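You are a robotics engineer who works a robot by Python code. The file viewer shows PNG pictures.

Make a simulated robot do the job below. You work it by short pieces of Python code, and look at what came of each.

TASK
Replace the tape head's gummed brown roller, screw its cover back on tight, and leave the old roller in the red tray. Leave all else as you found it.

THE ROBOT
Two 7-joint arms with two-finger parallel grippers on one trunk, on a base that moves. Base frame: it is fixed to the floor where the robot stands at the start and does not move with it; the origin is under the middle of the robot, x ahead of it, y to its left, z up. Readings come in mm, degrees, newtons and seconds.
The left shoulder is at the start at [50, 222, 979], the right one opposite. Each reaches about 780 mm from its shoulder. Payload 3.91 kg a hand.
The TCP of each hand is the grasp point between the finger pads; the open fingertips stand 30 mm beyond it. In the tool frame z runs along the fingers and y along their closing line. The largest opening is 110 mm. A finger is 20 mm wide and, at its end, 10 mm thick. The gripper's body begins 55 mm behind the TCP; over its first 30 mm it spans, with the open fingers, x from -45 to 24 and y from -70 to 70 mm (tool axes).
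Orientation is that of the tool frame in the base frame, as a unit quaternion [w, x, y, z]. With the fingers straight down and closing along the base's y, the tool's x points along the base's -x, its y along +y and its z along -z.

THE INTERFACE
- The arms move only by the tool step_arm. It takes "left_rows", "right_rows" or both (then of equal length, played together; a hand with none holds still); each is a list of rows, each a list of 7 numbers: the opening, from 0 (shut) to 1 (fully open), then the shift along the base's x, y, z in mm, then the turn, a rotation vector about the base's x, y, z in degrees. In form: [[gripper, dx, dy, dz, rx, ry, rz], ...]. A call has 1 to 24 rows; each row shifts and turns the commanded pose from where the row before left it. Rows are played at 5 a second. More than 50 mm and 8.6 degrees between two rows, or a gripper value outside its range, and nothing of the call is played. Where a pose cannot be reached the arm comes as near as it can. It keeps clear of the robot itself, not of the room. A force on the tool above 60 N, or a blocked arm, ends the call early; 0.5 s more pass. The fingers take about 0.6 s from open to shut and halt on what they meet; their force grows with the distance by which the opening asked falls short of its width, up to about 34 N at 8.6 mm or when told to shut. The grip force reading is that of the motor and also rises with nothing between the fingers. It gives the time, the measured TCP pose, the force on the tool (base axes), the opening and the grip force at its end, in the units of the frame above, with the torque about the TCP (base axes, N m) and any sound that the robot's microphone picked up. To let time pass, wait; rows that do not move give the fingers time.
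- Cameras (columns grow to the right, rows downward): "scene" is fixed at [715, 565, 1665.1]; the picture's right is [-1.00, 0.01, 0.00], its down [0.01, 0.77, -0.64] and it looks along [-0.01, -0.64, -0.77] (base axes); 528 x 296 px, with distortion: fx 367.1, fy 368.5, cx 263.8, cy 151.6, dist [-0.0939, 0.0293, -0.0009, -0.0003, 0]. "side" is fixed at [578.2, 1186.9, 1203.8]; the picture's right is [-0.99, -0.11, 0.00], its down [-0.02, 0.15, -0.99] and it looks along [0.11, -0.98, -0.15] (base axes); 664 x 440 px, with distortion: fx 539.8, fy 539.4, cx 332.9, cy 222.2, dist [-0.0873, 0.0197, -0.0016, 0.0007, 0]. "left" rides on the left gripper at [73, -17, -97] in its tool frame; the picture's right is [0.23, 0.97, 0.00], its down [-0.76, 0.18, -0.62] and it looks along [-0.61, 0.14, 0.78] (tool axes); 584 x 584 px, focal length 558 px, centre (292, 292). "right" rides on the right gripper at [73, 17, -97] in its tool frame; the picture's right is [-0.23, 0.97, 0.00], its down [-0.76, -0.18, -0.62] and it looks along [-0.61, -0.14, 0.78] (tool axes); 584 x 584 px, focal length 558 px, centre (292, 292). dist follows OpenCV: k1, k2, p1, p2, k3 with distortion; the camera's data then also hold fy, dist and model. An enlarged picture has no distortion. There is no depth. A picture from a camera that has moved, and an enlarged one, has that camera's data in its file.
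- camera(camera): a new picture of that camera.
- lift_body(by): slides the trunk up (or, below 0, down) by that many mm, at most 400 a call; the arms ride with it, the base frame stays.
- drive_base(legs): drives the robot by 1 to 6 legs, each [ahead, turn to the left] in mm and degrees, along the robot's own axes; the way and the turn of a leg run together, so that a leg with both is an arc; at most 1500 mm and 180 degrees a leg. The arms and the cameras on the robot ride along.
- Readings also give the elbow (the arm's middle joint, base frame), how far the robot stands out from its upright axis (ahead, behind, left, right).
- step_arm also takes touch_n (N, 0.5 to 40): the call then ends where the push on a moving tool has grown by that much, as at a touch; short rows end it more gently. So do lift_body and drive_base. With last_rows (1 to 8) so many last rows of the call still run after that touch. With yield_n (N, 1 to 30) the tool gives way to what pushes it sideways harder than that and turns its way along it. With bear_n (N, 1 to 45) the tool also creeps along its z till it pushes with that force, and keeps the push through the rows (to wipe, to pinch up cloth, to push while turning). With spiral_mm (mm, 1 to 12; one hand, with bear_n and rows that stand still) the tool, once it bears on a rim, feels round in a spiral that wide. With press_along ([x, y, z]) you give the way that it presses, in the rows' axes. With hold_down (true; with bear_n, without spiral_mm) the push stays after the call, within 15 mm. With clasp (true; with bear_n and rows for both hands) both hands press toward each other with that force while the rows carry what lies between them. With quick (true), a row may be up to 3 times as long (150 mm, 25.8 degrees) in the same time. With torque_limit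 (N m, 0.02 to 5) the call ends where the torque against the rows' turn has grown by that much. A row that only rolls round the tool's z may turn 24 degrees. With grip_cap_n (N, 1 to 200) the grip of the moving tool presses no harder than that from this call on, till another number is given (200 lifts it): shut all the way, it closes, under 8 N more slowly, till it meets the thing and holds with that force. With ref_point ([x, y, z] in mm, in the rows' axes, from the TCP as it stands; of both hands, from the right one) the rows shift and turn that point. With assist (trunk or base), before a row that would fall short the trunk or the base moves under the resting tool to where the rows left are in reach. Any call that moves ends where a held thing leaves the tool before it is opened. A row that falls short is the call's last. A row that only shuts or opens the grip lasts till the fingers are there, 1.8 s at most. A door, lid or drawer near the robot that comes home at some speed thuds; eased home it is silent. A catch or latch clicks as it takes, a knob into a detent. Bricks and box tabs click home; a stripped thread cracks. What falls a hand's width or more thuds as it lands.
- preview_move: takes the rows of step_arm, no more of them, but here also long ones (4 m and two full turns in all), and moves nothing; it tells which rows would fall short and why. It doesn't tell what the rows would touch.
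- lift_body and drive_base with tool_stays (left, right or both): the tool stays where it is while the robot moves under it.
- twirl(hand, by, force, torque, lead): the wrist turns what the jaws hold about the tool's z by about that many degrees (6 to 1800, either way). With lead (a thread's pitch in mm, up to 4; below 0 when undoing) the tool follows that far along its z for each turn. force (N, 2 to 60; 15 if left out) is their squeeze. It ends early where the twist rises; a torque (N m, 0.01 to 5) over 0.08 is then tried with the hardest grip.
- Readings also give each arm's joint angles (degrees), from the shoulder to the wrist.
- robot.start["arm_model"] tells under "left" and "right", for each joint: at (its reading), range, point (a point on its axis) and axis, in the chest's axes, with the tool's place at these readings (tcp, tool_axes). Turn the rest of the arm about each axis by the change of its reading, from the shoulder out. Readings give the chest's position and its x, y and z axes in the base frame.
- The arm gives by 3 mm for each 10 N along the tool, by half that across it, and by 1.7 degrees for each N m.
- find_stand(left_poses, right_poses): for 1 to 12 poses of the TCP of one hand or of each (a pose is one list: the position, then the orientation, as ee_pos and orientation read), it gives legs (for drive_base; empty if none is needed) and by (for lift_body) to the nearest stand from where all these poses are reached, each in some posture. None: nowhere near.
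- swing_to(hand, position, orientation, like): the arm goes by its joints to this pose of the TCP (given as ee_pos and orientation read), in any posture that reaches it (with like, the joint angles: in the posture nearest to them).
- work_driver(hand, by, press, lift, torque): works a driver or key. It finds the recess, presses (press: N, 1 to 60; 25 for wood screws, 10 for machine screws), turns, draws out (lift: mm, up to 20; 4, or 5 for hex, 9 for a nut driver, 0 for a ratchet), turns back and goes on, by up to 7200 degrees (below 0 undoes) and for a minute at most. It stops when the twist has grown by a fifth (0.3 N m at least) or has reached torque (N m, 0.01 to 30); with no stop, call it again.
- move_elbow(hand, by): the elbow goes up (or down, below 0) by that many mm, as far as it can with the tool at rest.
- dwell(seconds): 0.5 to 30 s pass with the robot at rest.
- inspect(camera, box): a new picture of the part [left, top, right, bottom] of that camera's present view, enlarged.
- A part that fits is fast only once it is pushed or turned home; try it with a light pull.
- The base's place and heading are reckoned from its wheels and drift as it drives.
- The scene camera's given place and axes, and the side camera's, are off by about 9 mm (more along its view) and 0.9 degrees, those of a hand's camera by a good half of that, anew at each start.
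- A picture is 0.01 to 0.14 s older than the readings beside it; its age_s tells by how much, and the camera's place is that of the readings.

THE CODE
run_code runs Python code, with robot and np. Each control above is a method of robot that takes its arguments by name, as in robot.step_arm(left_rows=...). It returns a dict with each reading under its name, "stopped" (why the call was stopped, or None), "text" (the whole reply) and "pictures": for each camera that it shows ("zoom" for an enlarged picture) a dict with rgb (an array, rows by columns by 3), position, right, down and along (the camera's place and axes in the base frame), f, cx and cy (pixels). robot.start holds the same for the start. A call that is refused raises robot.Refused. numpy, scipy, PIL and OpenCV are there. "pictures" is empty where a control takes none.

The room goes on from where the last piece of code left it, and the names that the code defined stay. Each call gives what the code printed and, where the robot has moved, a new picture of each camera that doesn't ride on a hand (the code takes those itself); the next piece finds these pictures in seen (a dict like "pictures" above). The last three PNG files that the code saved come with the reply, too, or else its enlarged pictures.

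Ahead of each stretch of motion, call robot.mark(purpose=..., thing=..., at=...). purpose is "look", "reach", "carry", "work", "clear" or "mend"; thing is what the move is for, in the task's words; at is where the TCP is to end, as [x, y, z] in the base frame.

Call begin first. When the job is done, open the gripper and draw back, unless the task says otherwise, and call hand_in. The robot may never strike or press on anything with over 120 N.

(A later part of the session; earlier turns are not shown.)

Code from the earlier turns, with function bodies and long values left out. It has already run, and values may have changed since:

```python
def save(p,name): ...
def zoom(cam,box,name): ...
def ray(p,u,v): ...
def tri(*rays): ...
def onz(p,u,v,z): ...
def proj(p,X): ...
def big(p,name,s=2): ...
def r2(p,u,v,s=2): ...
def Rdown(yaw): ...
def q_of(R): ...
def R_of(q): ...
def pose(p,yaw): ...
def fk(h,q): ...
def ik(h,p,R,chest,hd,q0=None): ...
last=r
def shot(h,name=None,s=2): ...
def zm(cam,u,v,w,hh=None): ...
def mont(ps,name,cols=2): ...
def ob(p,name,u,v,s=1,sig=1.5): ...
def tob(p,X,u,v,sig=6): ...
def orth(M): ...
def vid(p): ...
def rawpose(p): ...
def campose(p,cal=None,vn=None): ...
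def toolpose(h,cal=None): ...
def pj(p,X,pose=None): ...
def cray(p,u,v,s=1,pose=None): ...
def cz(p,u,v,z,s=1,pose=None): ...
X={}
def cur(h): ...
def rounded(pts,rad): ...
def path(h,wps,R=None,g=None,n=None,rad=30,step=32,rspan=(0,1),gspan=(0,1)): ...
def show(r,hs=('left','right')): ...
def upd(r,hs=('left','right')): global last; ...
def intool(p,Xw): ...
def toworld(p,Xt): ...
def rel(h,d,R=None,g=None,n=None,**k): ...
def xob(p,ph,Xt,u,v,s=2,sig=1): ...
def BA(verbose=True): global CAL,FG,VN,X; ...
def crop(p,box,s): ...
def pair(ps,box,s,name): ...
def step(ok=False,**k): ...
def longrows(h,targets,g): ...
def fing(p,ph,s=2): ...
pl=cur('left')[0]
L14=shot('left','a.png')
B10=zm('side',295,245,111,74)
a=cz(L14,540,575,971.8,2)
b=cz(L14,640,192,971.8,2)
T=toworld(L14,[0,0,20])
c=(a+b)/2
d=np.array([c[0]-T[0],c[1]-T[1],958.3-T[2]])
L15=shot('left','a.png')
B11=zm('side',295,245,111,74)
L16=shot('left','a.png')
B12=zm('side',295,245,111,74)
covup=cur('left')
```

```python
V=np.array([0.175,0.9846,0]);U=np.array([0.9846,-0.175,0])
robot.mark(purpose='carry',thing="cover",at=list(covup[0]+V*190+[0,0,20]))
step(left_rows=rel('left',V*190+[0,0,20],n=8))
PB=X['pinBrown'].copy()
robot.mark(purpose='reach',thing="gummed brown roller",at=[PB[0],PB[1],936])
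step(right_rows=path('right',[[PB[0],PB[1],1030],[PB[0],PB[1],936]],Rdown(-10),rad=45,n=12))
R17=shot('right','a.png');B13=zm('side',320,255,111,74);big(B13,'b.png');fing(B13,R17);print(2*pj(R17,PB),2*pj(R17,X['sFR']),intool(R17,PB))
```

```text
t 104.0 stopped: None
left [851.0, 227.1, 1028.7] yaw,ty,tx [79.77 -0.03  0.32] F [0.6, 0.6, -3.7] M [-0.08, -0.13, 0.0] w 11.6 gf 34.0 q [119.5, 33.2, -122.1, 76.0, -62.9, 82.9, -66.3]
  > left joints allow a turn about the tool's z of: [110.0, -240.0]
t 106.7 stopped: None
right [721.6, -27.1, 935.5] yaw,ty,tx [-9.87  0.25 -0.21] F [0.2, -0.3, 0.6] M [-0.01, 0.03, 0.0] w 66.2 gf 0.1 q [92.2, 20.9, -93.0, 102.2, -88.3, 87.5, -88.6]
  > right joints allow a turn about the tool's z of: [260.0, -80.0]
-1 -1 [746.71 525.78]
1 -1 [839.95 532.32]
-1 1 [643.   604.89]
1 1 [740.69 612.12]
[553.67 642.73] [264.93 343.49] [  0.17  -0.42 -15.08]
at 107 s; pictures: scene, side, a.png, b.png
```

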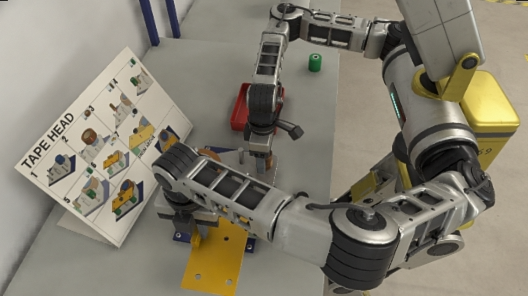

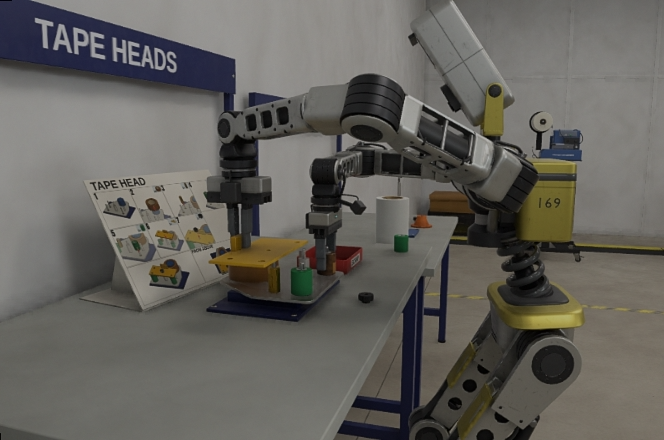

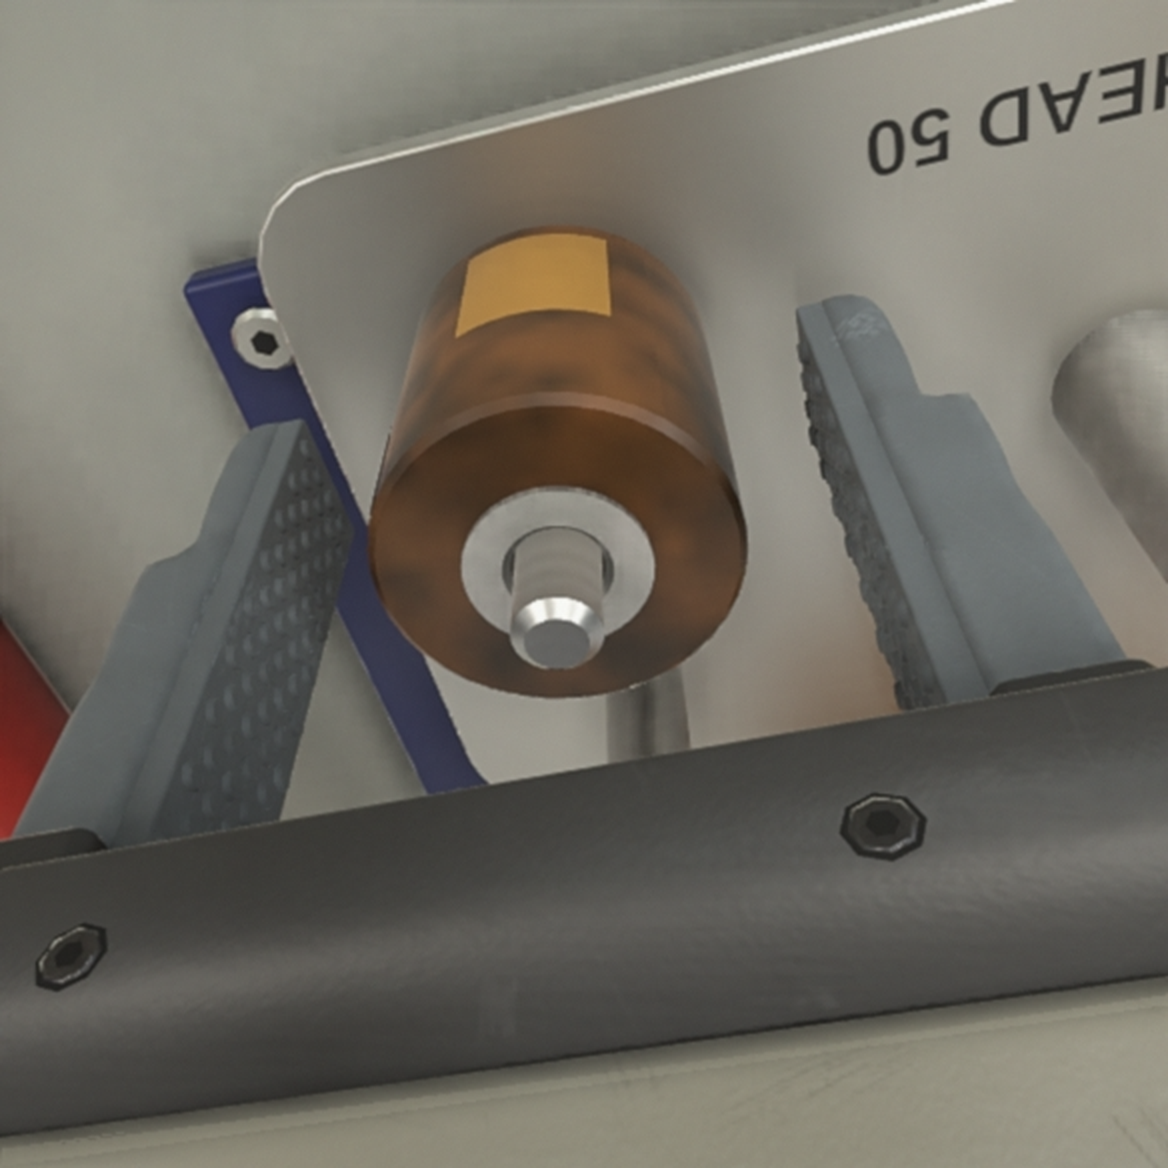

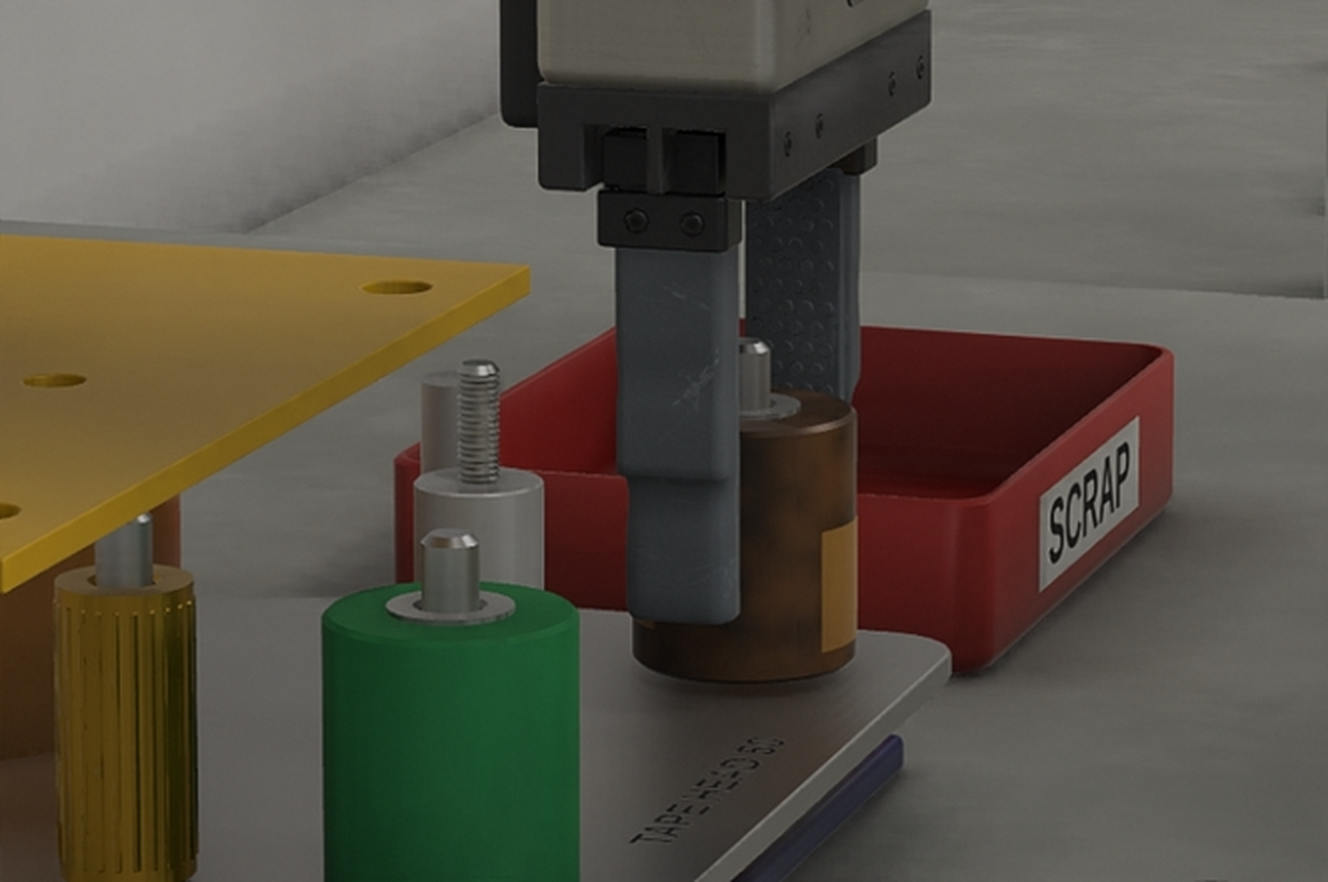

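```python
ob(R17,'pinBrown',557,643,2,.7);ob(R17,'sFR',265,342,2,.7)
step(right_rows=[[0,0,0,0,0,0,0]])
R18=shot('right');rolpose=cur('right')
robot.mark(purpose='work',thing="gummed brown roller",at=[PB[0],PB[1],1012])
step(right_rows=[[0,0,0,4,0,0,0]]+[[0,0,0,9,0,0,0]]*8,touch_n=18)
R19=shot('right','a.png');B14=zm('side',320,255,111,74);big(B14,'b.png');print(toworld(R19,[0,0,48]))
```

```text
t 107.7 stopped: None
right [721.8, -28.7, 935.8] yaw,ty,tx [-10.21  -0.09  -0.24] F [-0.2, 0.4, -0.4] M [0.0, 0.03, 0.02] w 43.6 gf 34.2 q [92.2, 20.9, -93.1, 102.6, -88.6, 87.4, -88.2]
  > left_mean force: [0.1, -0.19, -3.62]
  > right_mean force: [-0.36, -0.14, 0.37]
  > right joints allow a turn about the tool's z of: [260.0, -80.0]
t 111.2 stopped: None
right [721.1, -28.2, 1011.4] yaw,ty,tx [-10.21  -0.21  -0.25] F [0.2, -0.7, -1.5] M [0.02, -0.02, 0.03] w 43.6 gf 34.2 q [99.2, 20.8, -86.8, 101.0, -80.5, 94.7, -88.9]
  > right joints allow a turn about the tool's z of: [300.0, -80.0]
[721.45 -28.96 964.26]
at 111 s; pictures: scene, side, a.png, b.png
```

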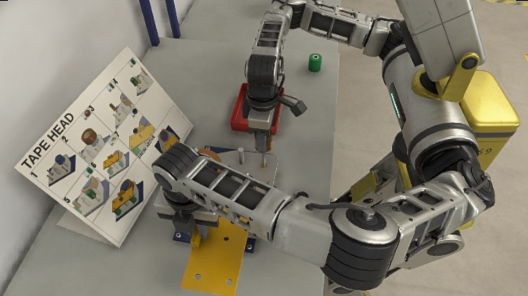

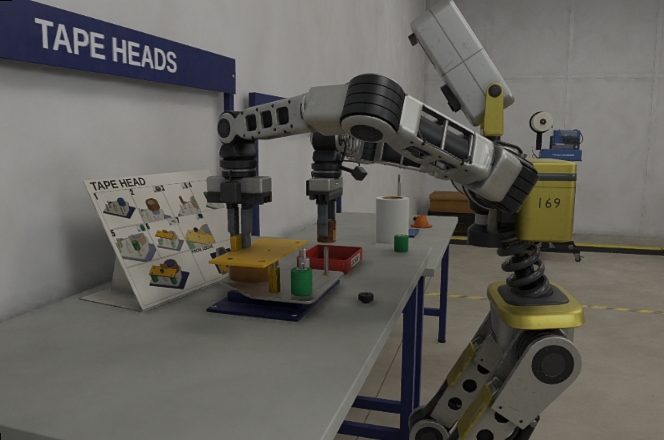

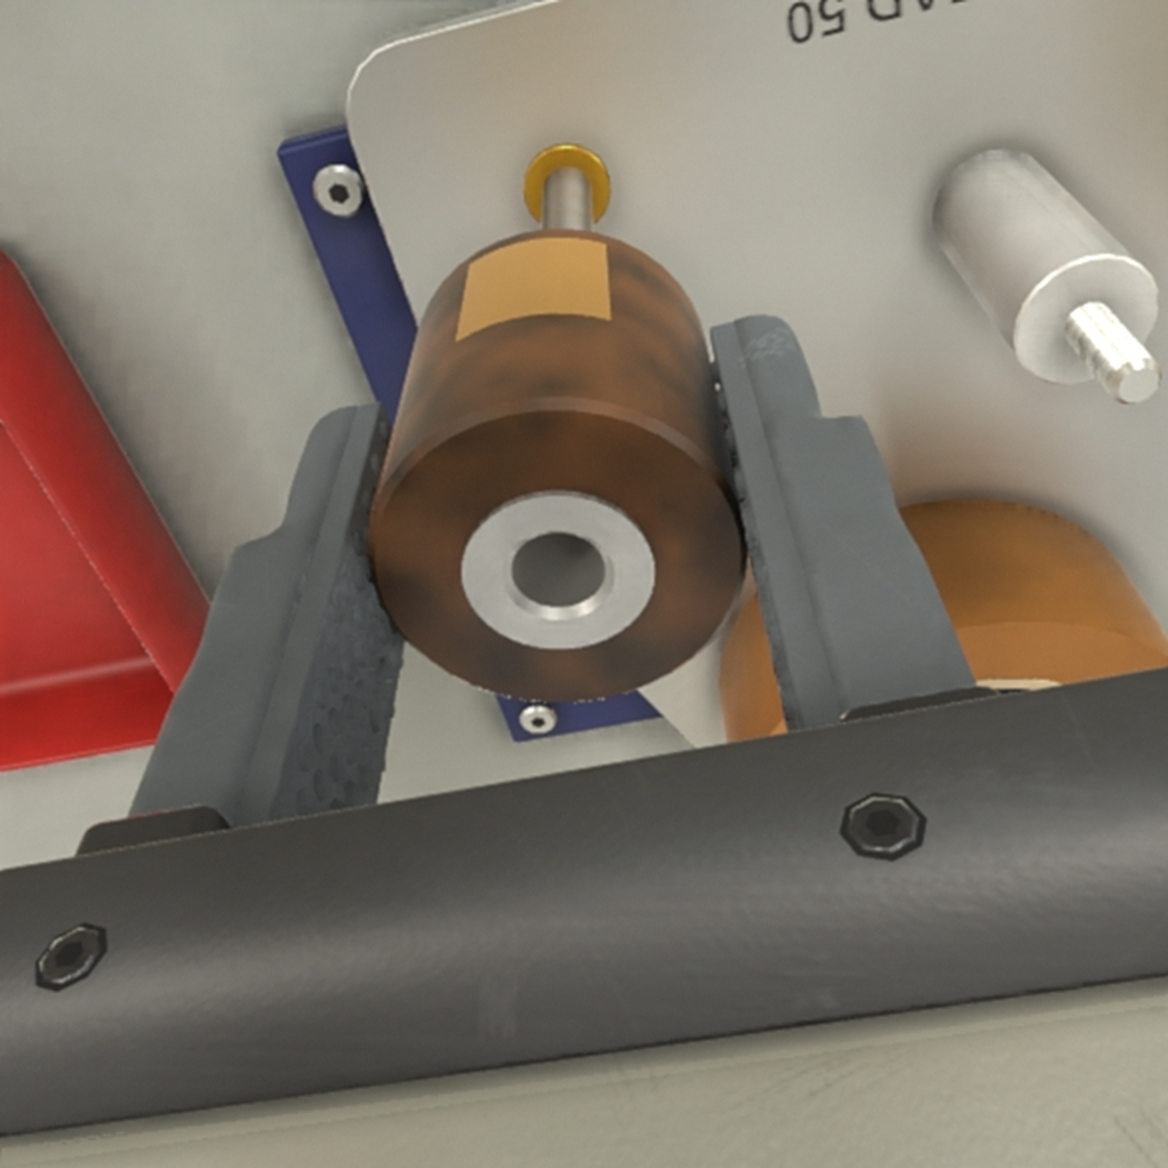

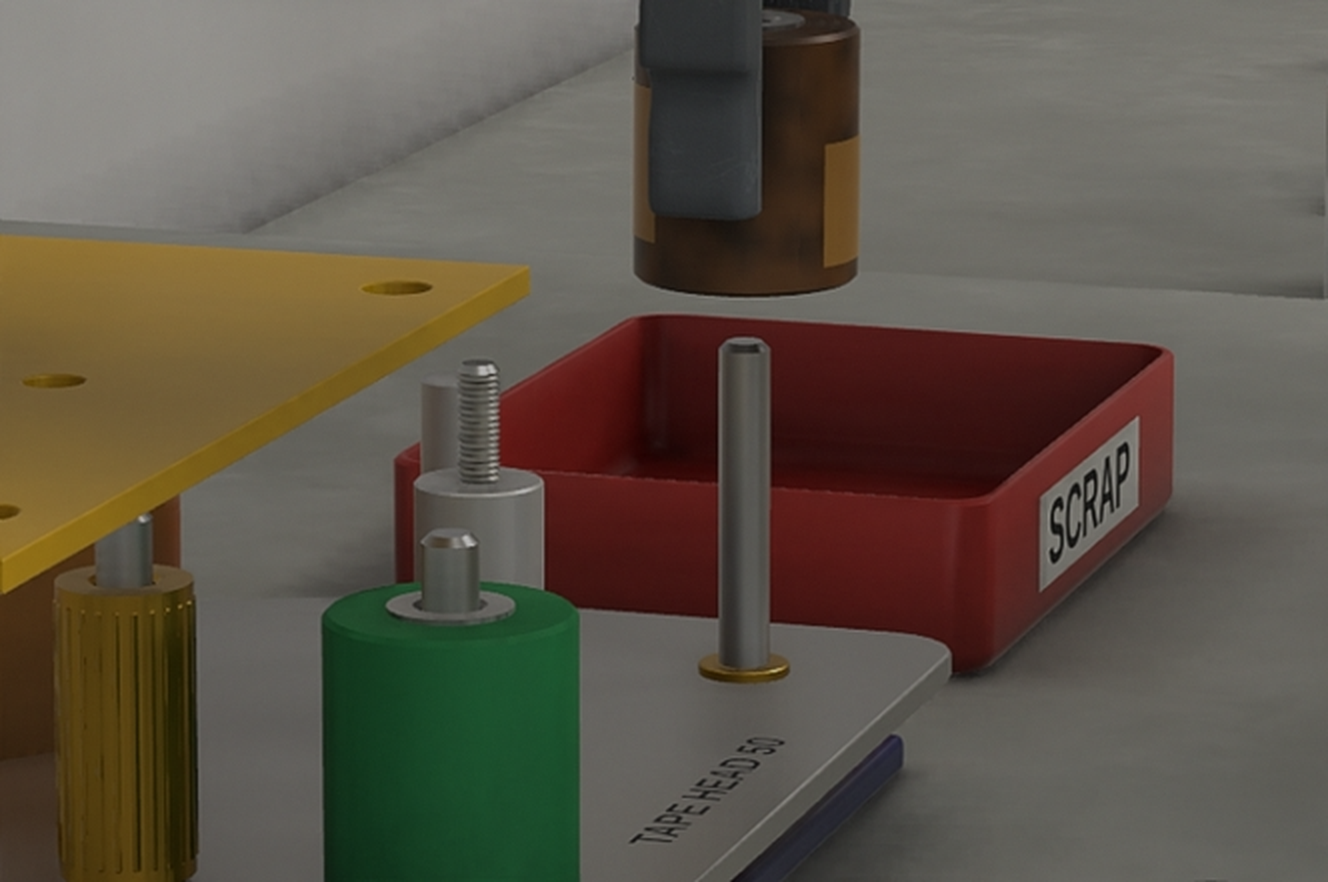

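```python
for k,uv in {'sFR':(339,193),'stud':(1138,385),'sFL':(538,720)}.items(): ob(R19,k,*uv,2,.7)
robot.mark(purpose='carry',thing="old roller",at=[738,-261,902])
step(right_rows=path('right',[[738,-261,1012],[738,-261,908]],rad=75,n=12))
r=step(ok=True,right_rows=[[0,0,0,-1.5,0,0,0]]*8,touch_n=3)
R20=shot('right','a.png');B15=zm('side',335,255,111,74);big(B15,'b.png');print(toworld(R20,[0,0,48.5]))
BA(False);print(X['spareTop'],X['pinBrown'],X['stud'])
```

```text
t 114.1 stopped: None
right [739.4, -261.7, 908.7] yaw,ty,tx [-10.21  -0.21  -0.25] F [-0.3, 0.7, -0.2] M [0.0, 0.01, 0.03] w 43.6 gf 34.0 q [88.1, 60.3, -93.3, 110.7, -92.9, 85.7, -119.3]
  > right joints allow a turn about the tool's z of: [290.0, -50.0]
t 116.0 stopped: stopped in row 7 (right hand): the force on the tool changed by as much as was asked; the commanded pose now lies on the row's line, as far along as the tool got
right [739.4, -260.7, 902.1] yaw,ty,tx [-10.21  -0.09  -0.24] F [-0.6, 0.8, 0.9] M [-0.03, 0.03, 0.0] w 43.6 gf 34.3 q [87.2, 59.8, -93.6, 110.2, -93.6, 84.9, -119.3]
  > right joints allow a turn about the tool's z of: [290.0, -50.0]
  > stopped in row 7 (right hand): the force on the tool changed by as much as was asked; the commanded pose now lies on the row's line, as far along as the tool got
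[ 739.36 -261.61  853.85]
cost 35.037649422688276 172 FG [-0.18  0.92  0.31] [0.08 0.1  0.52]
res 51 right pinBrown [1.1  2.95]
[ 541.75 -476.37  902.3 ] [721.66 -28.19 951.82] [761.14  50.63 962.91]
at 116 s; pictures: scene, side, a.png, b.png
```

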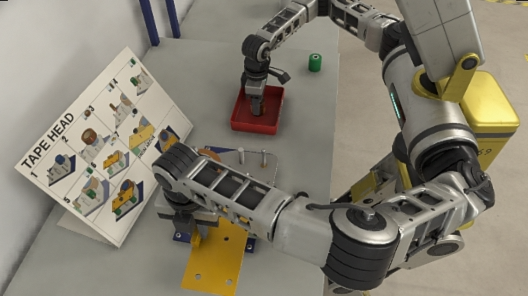

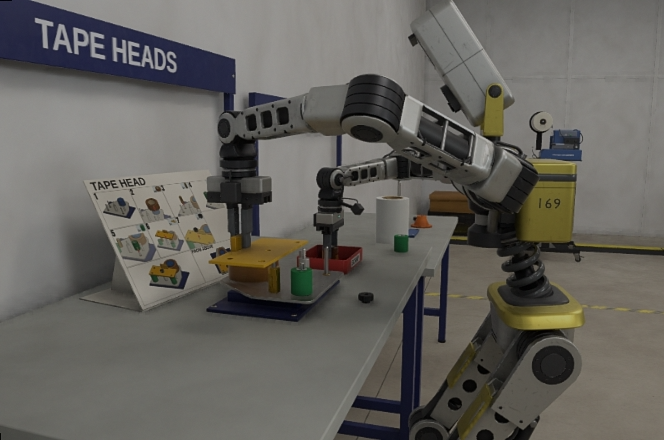

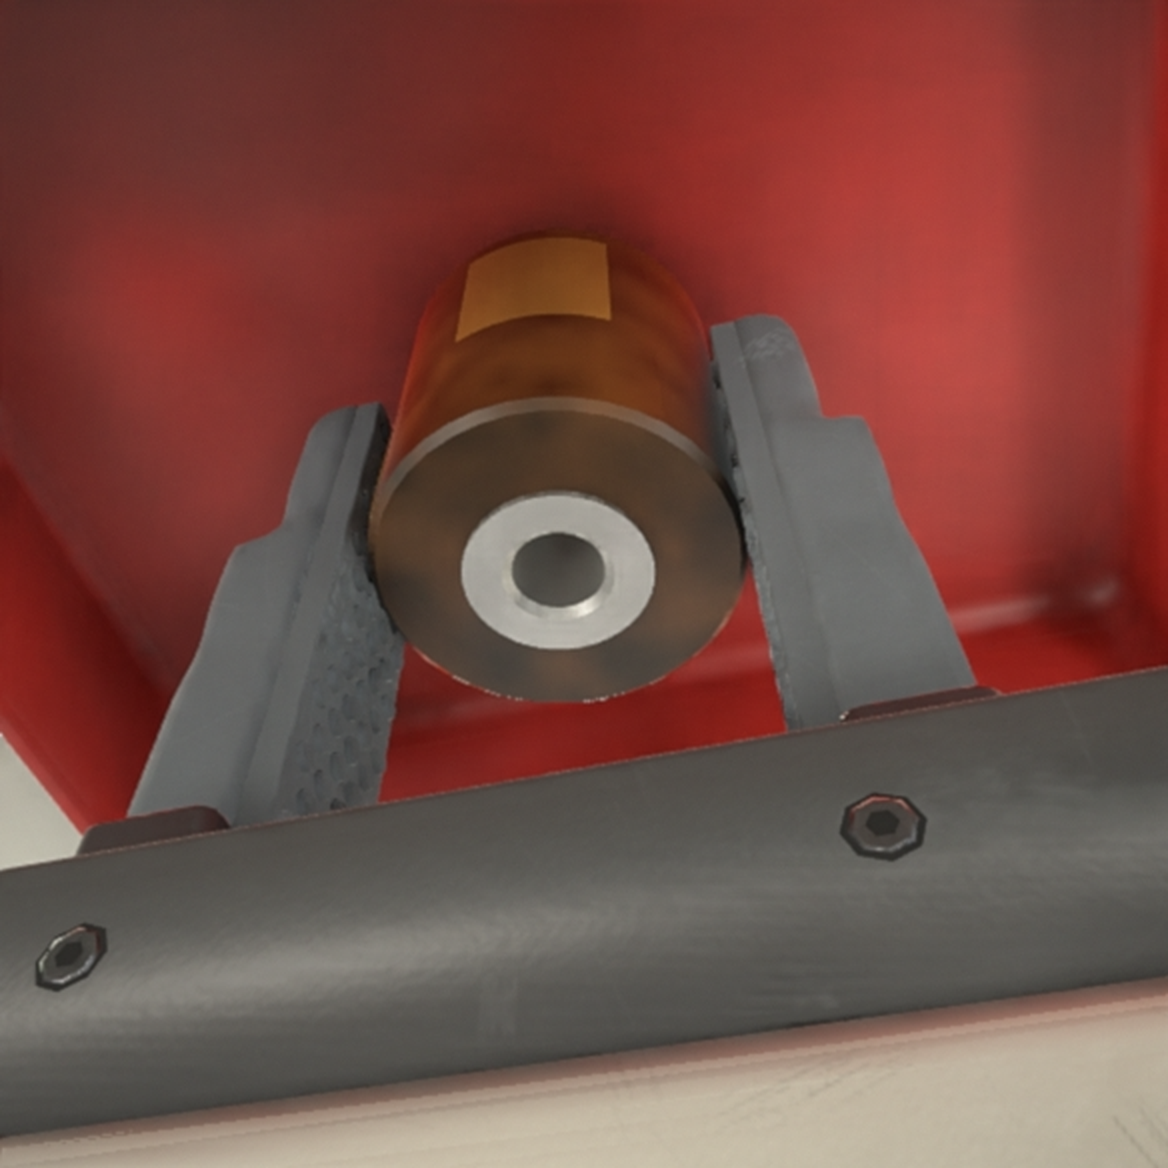

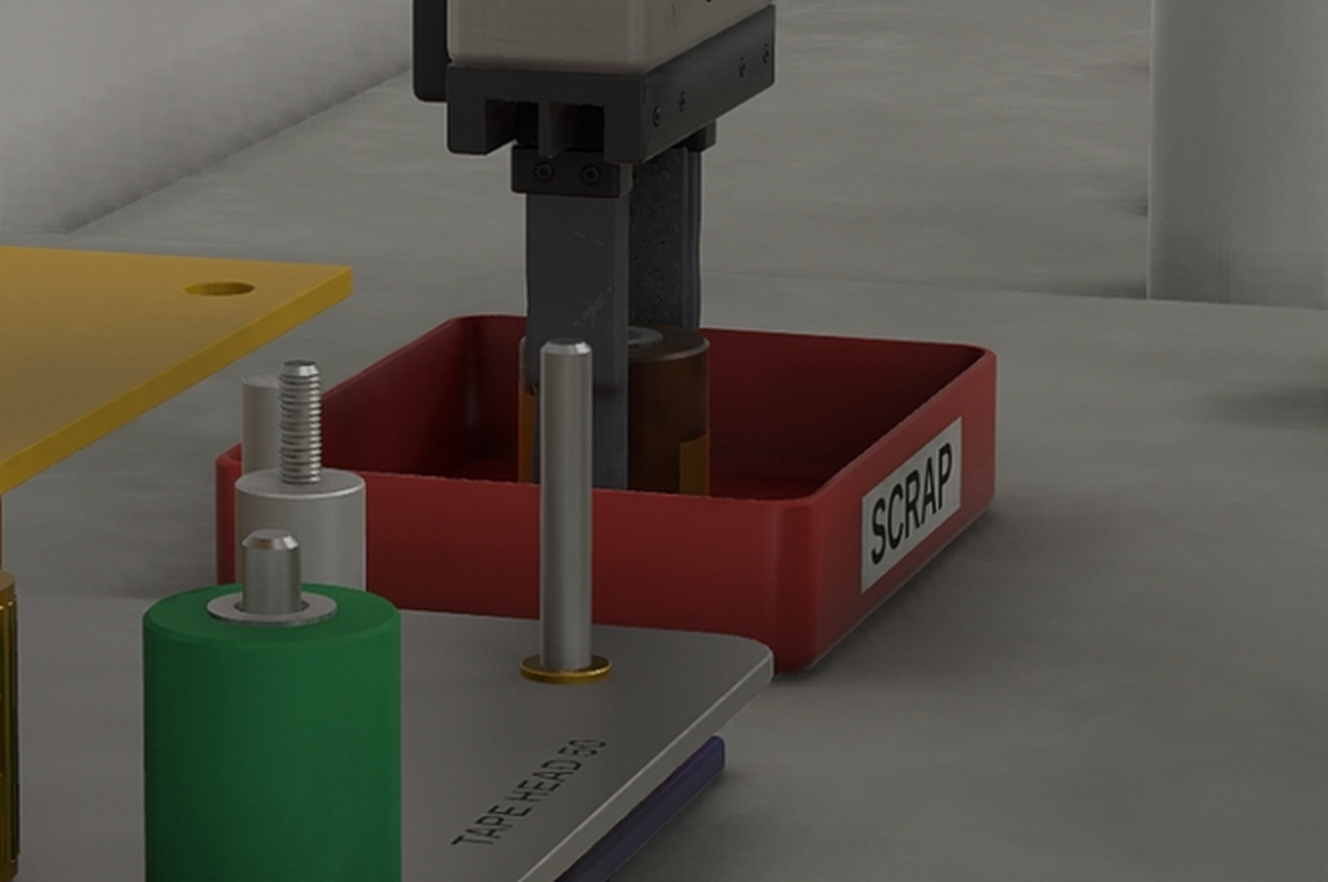

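```python
robot.mark(purpose='clear',thing="old roller",at=[739,-261,950])
step(right_rows=[[66/110,0,0,0,0,0,0]])
S=X['spareTop'];pr=cur('right')[0]
rr=path('right',[[pr[0],pr[1],985],[S[0],S[1],985],[S[0],S[1],942]],Rdown(-45),rad=38,n=14,rspan=(.12,.95))
t=robot.preview_move(right_rows=rr)['text'];print(t);assert t.startswith('every')
robot.mark(purpose='reach',thing="new roller",at=[S[0],S[1],899])
step(right_rows=rr)
R21=shot('right','a.png');B16=zm('side',400,225,111,74);big(B16,'b.png');fing(B16,R21);print(2*pj(R21,S),intool(R21,S))
```

```text
t 116.5 stopped: None
right [739.3, -261.4, 902.1] yaw,ty,tx [-10.21  -0.09  -0.24] F [-0.3, -0.1, 0.3] M [0.0, 0.0, 0.02] w 65.5 gf 0.1 q [87.2, 59.9, -93.6, 110.4, -93.6, 85.0, -119.1]
  > left_mean force: [-0.16, 0.01, -3.54]
  > right_mean force: [-0.06, -0.17, 0.09]
  > right joints allow a turn about the tool's z of: [290.0, -50.0]
every row is in reach
t 119.8 stopped: None
right [541.9, -476.1, 940.2] yaw,ty,tx [-44.82  -0.04   0.11] F [-0.5, -0.2, -0.5] M [-0.02, -0.01, -0.02] w 65.5 gf 0.0 q [97.0, 118.1, -94.3, 125.5, -91.5, 93.3, -127.5]
  > right joints allow a turn about the tool's z of: [300.0, -40.0]
-1 -1 [745.27 513.73]
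1 -1 [799.48 523.99]
-1 1 [565.7  540.05]
1 1 [619.65 550.8 ]
[558.31 400.19] [ 0.16 -0.24 37.81]
at 120 s; pictures: scene, side, a.png, b.png
```

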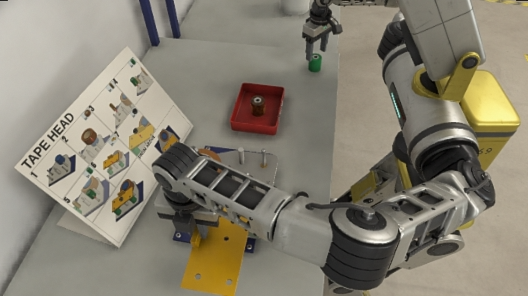

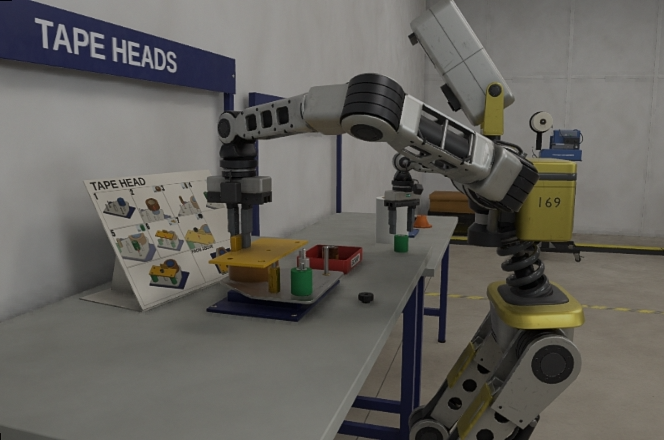

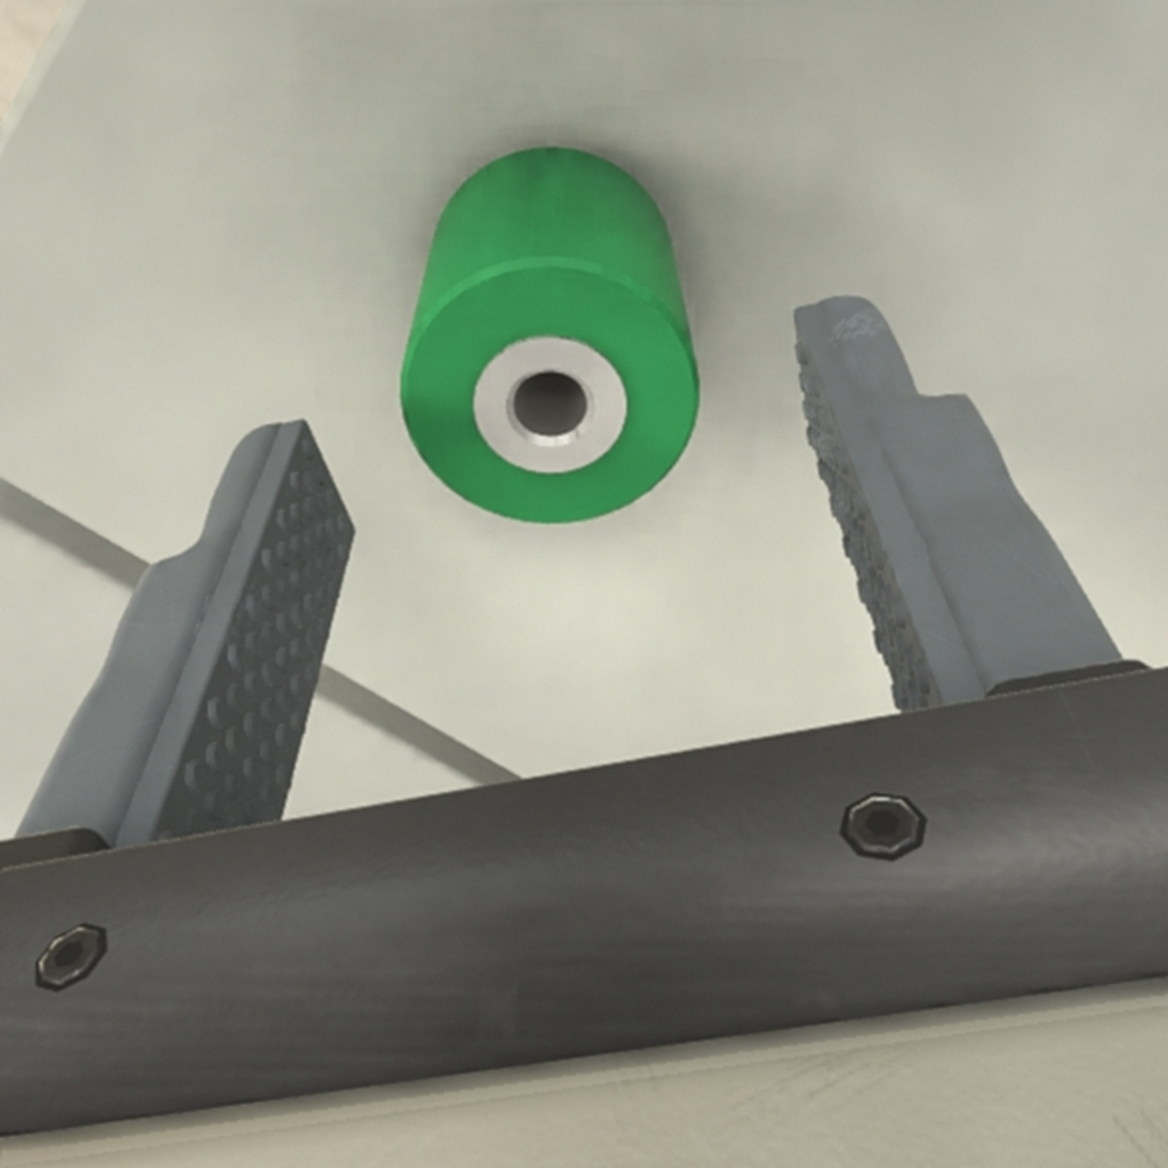

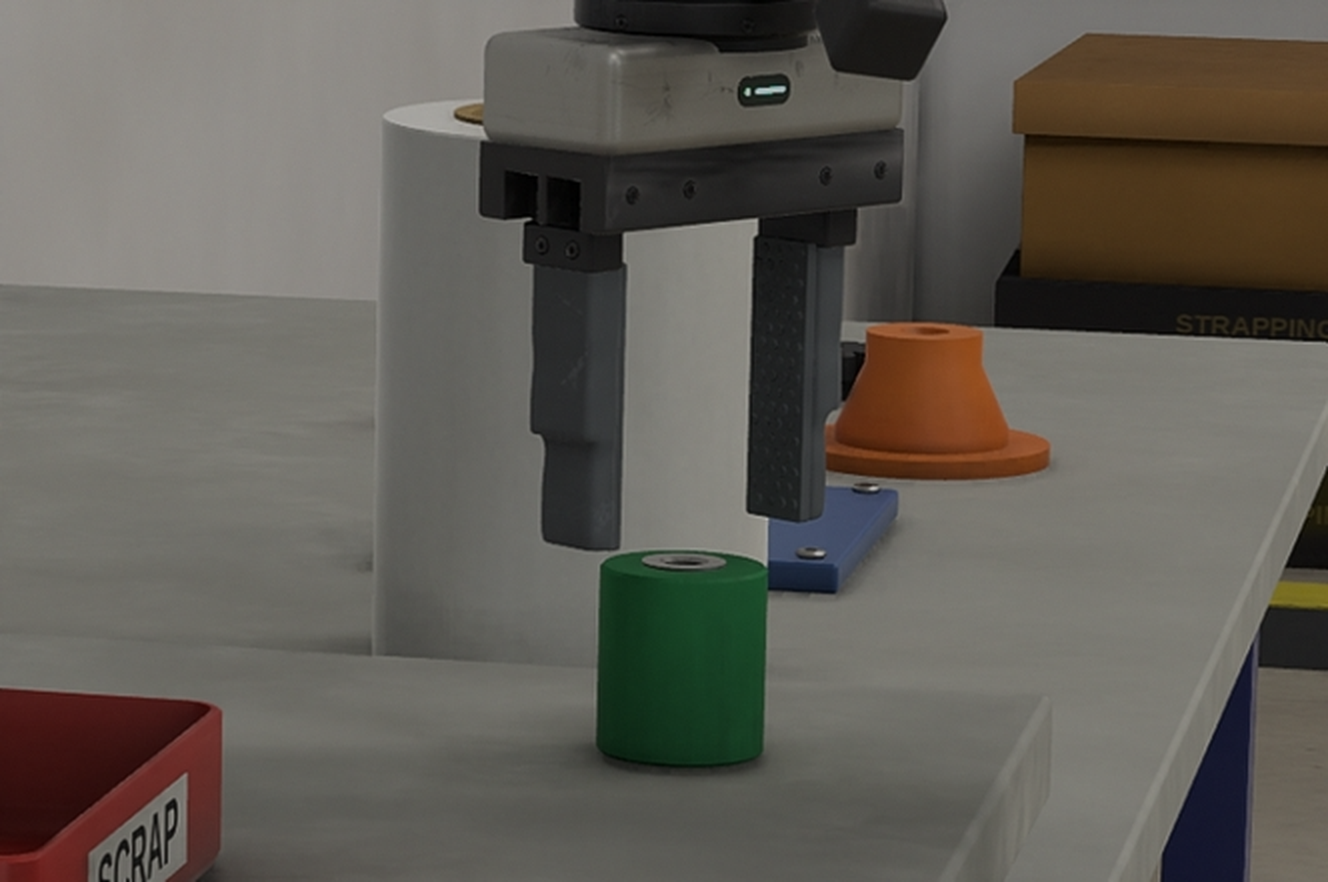

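```python
ob(R21,'spareTop',550,408,2,.7);xob(B16,R21,(-10,-32.75,30),747,512);xob(B16,R21,(10,-32.75,30),801,522);xob(B16,R21,(10,32.75,30),620,548)
BA(False);S=X['spareTop'];St=intool(R21,S);print(S,St)
d=cur('right')[1].apply(St-[0,0,-3]);print(d)
step(right_rows=rel('right',d,g=56/110,n=4)+[[0,0,0,0,0,0,0]])
R22=shot('right','a.png');print(2*pj(R22,[0,0,-3],toolpose('right')),intool(R22,S))
```

```text
cost 35.88357103917156 180 FG [-0.18  0.92  0.31] [0.08 0.09 0.52]
res 51 right pinBrown [1.13 2.99]
[ 541.74 -478.66  901.26] [-1.54 -1.83 39.01]
[ -0.17  -2.31 -42.01]
t 121.6 stopped: None
right [540.0, -477.5, 899.7] yaw,ty,tx [-44.92   0.21   0.09] F [-0.1, 0.4, 0.3] M [-0.01, 0.02, 0.01] w 43.3 gf 33.8 q [93.7, 117.8, -100.9, 124.6, -95.7, 84.8, -127.7]
  > right joints allow a turn about the tool's z of: [300.0, -40.0]
[558.56 574.14] [-1.46  0.24 -1.62]
at 122 s; pictures: scene, side, a.png
```

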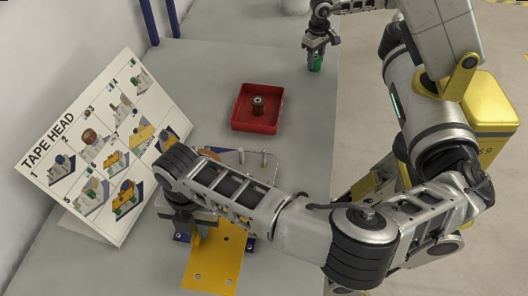

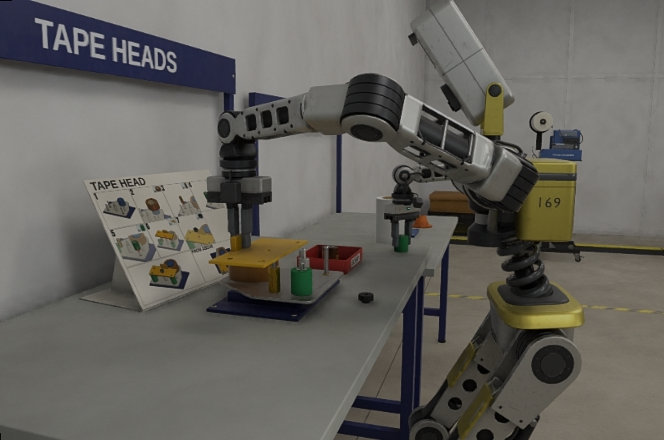

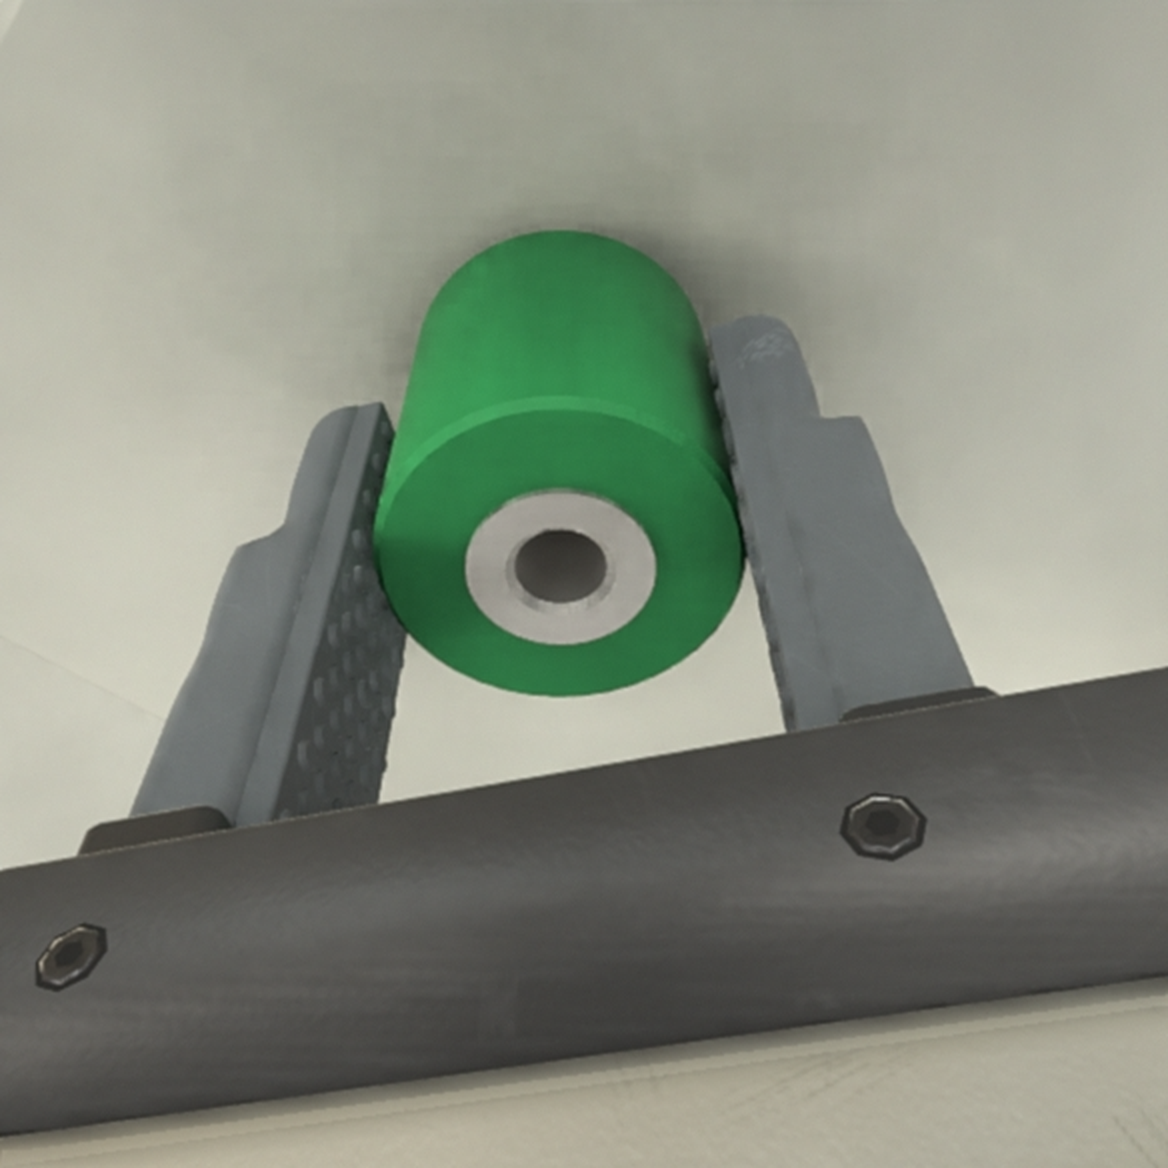

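```python
PB=X['pinBrown'].copy();pr=cur('right')[0]
rr=path('right',[[pr[0],pr[1],985],[PB[0],PB[1],1045],[PB[0],PB[1],1005.5]],Rdown(-10),rad=60,n=18,rspan=(.08,.9))
t=robot.preview_move(right_rows=rr)['text'];assert t.startswith('every'),t
robot.mark(purpose='carry',thing="new roller",at=[PB[0],PB[1],937])
step(right_rows=rr)
R23=shot('right','a.png');B17=zm('side',320,245,111,74);big(B17,'b.png');print(toworld(R23,[0,0,49]),PB)
for k in ('sFR','stud','sFL'): print(k,2*pj(R23,X[k]))
A17=zm('scene',262,145,89,50);big(A17,'c.png')
```

```text
t 125.6 stopped: None
right [723.0, -28.9, 1005.0] yaw,ty,tx [-10.21  -0.13   0.22] F [-0.6, 0.1, -1.0] M [0.02, -0.04, 0.0] w 43.3 gf 33.4 q [97.7, 21.1, -86.2, 101.1, -81.7, 94.6, -89.0]
  > right joints allow a turn about the tool's z of: [300.0, -80.0]
[723.08 -29.52 956.42] [721.71 -28.22 951.8 ]
sFR [329.   198.99]
stud [1152.63  395.83]
sFL [536.1  734.37]
at 126 s; pictures: scene, side, a.png, b.png, c.png
```

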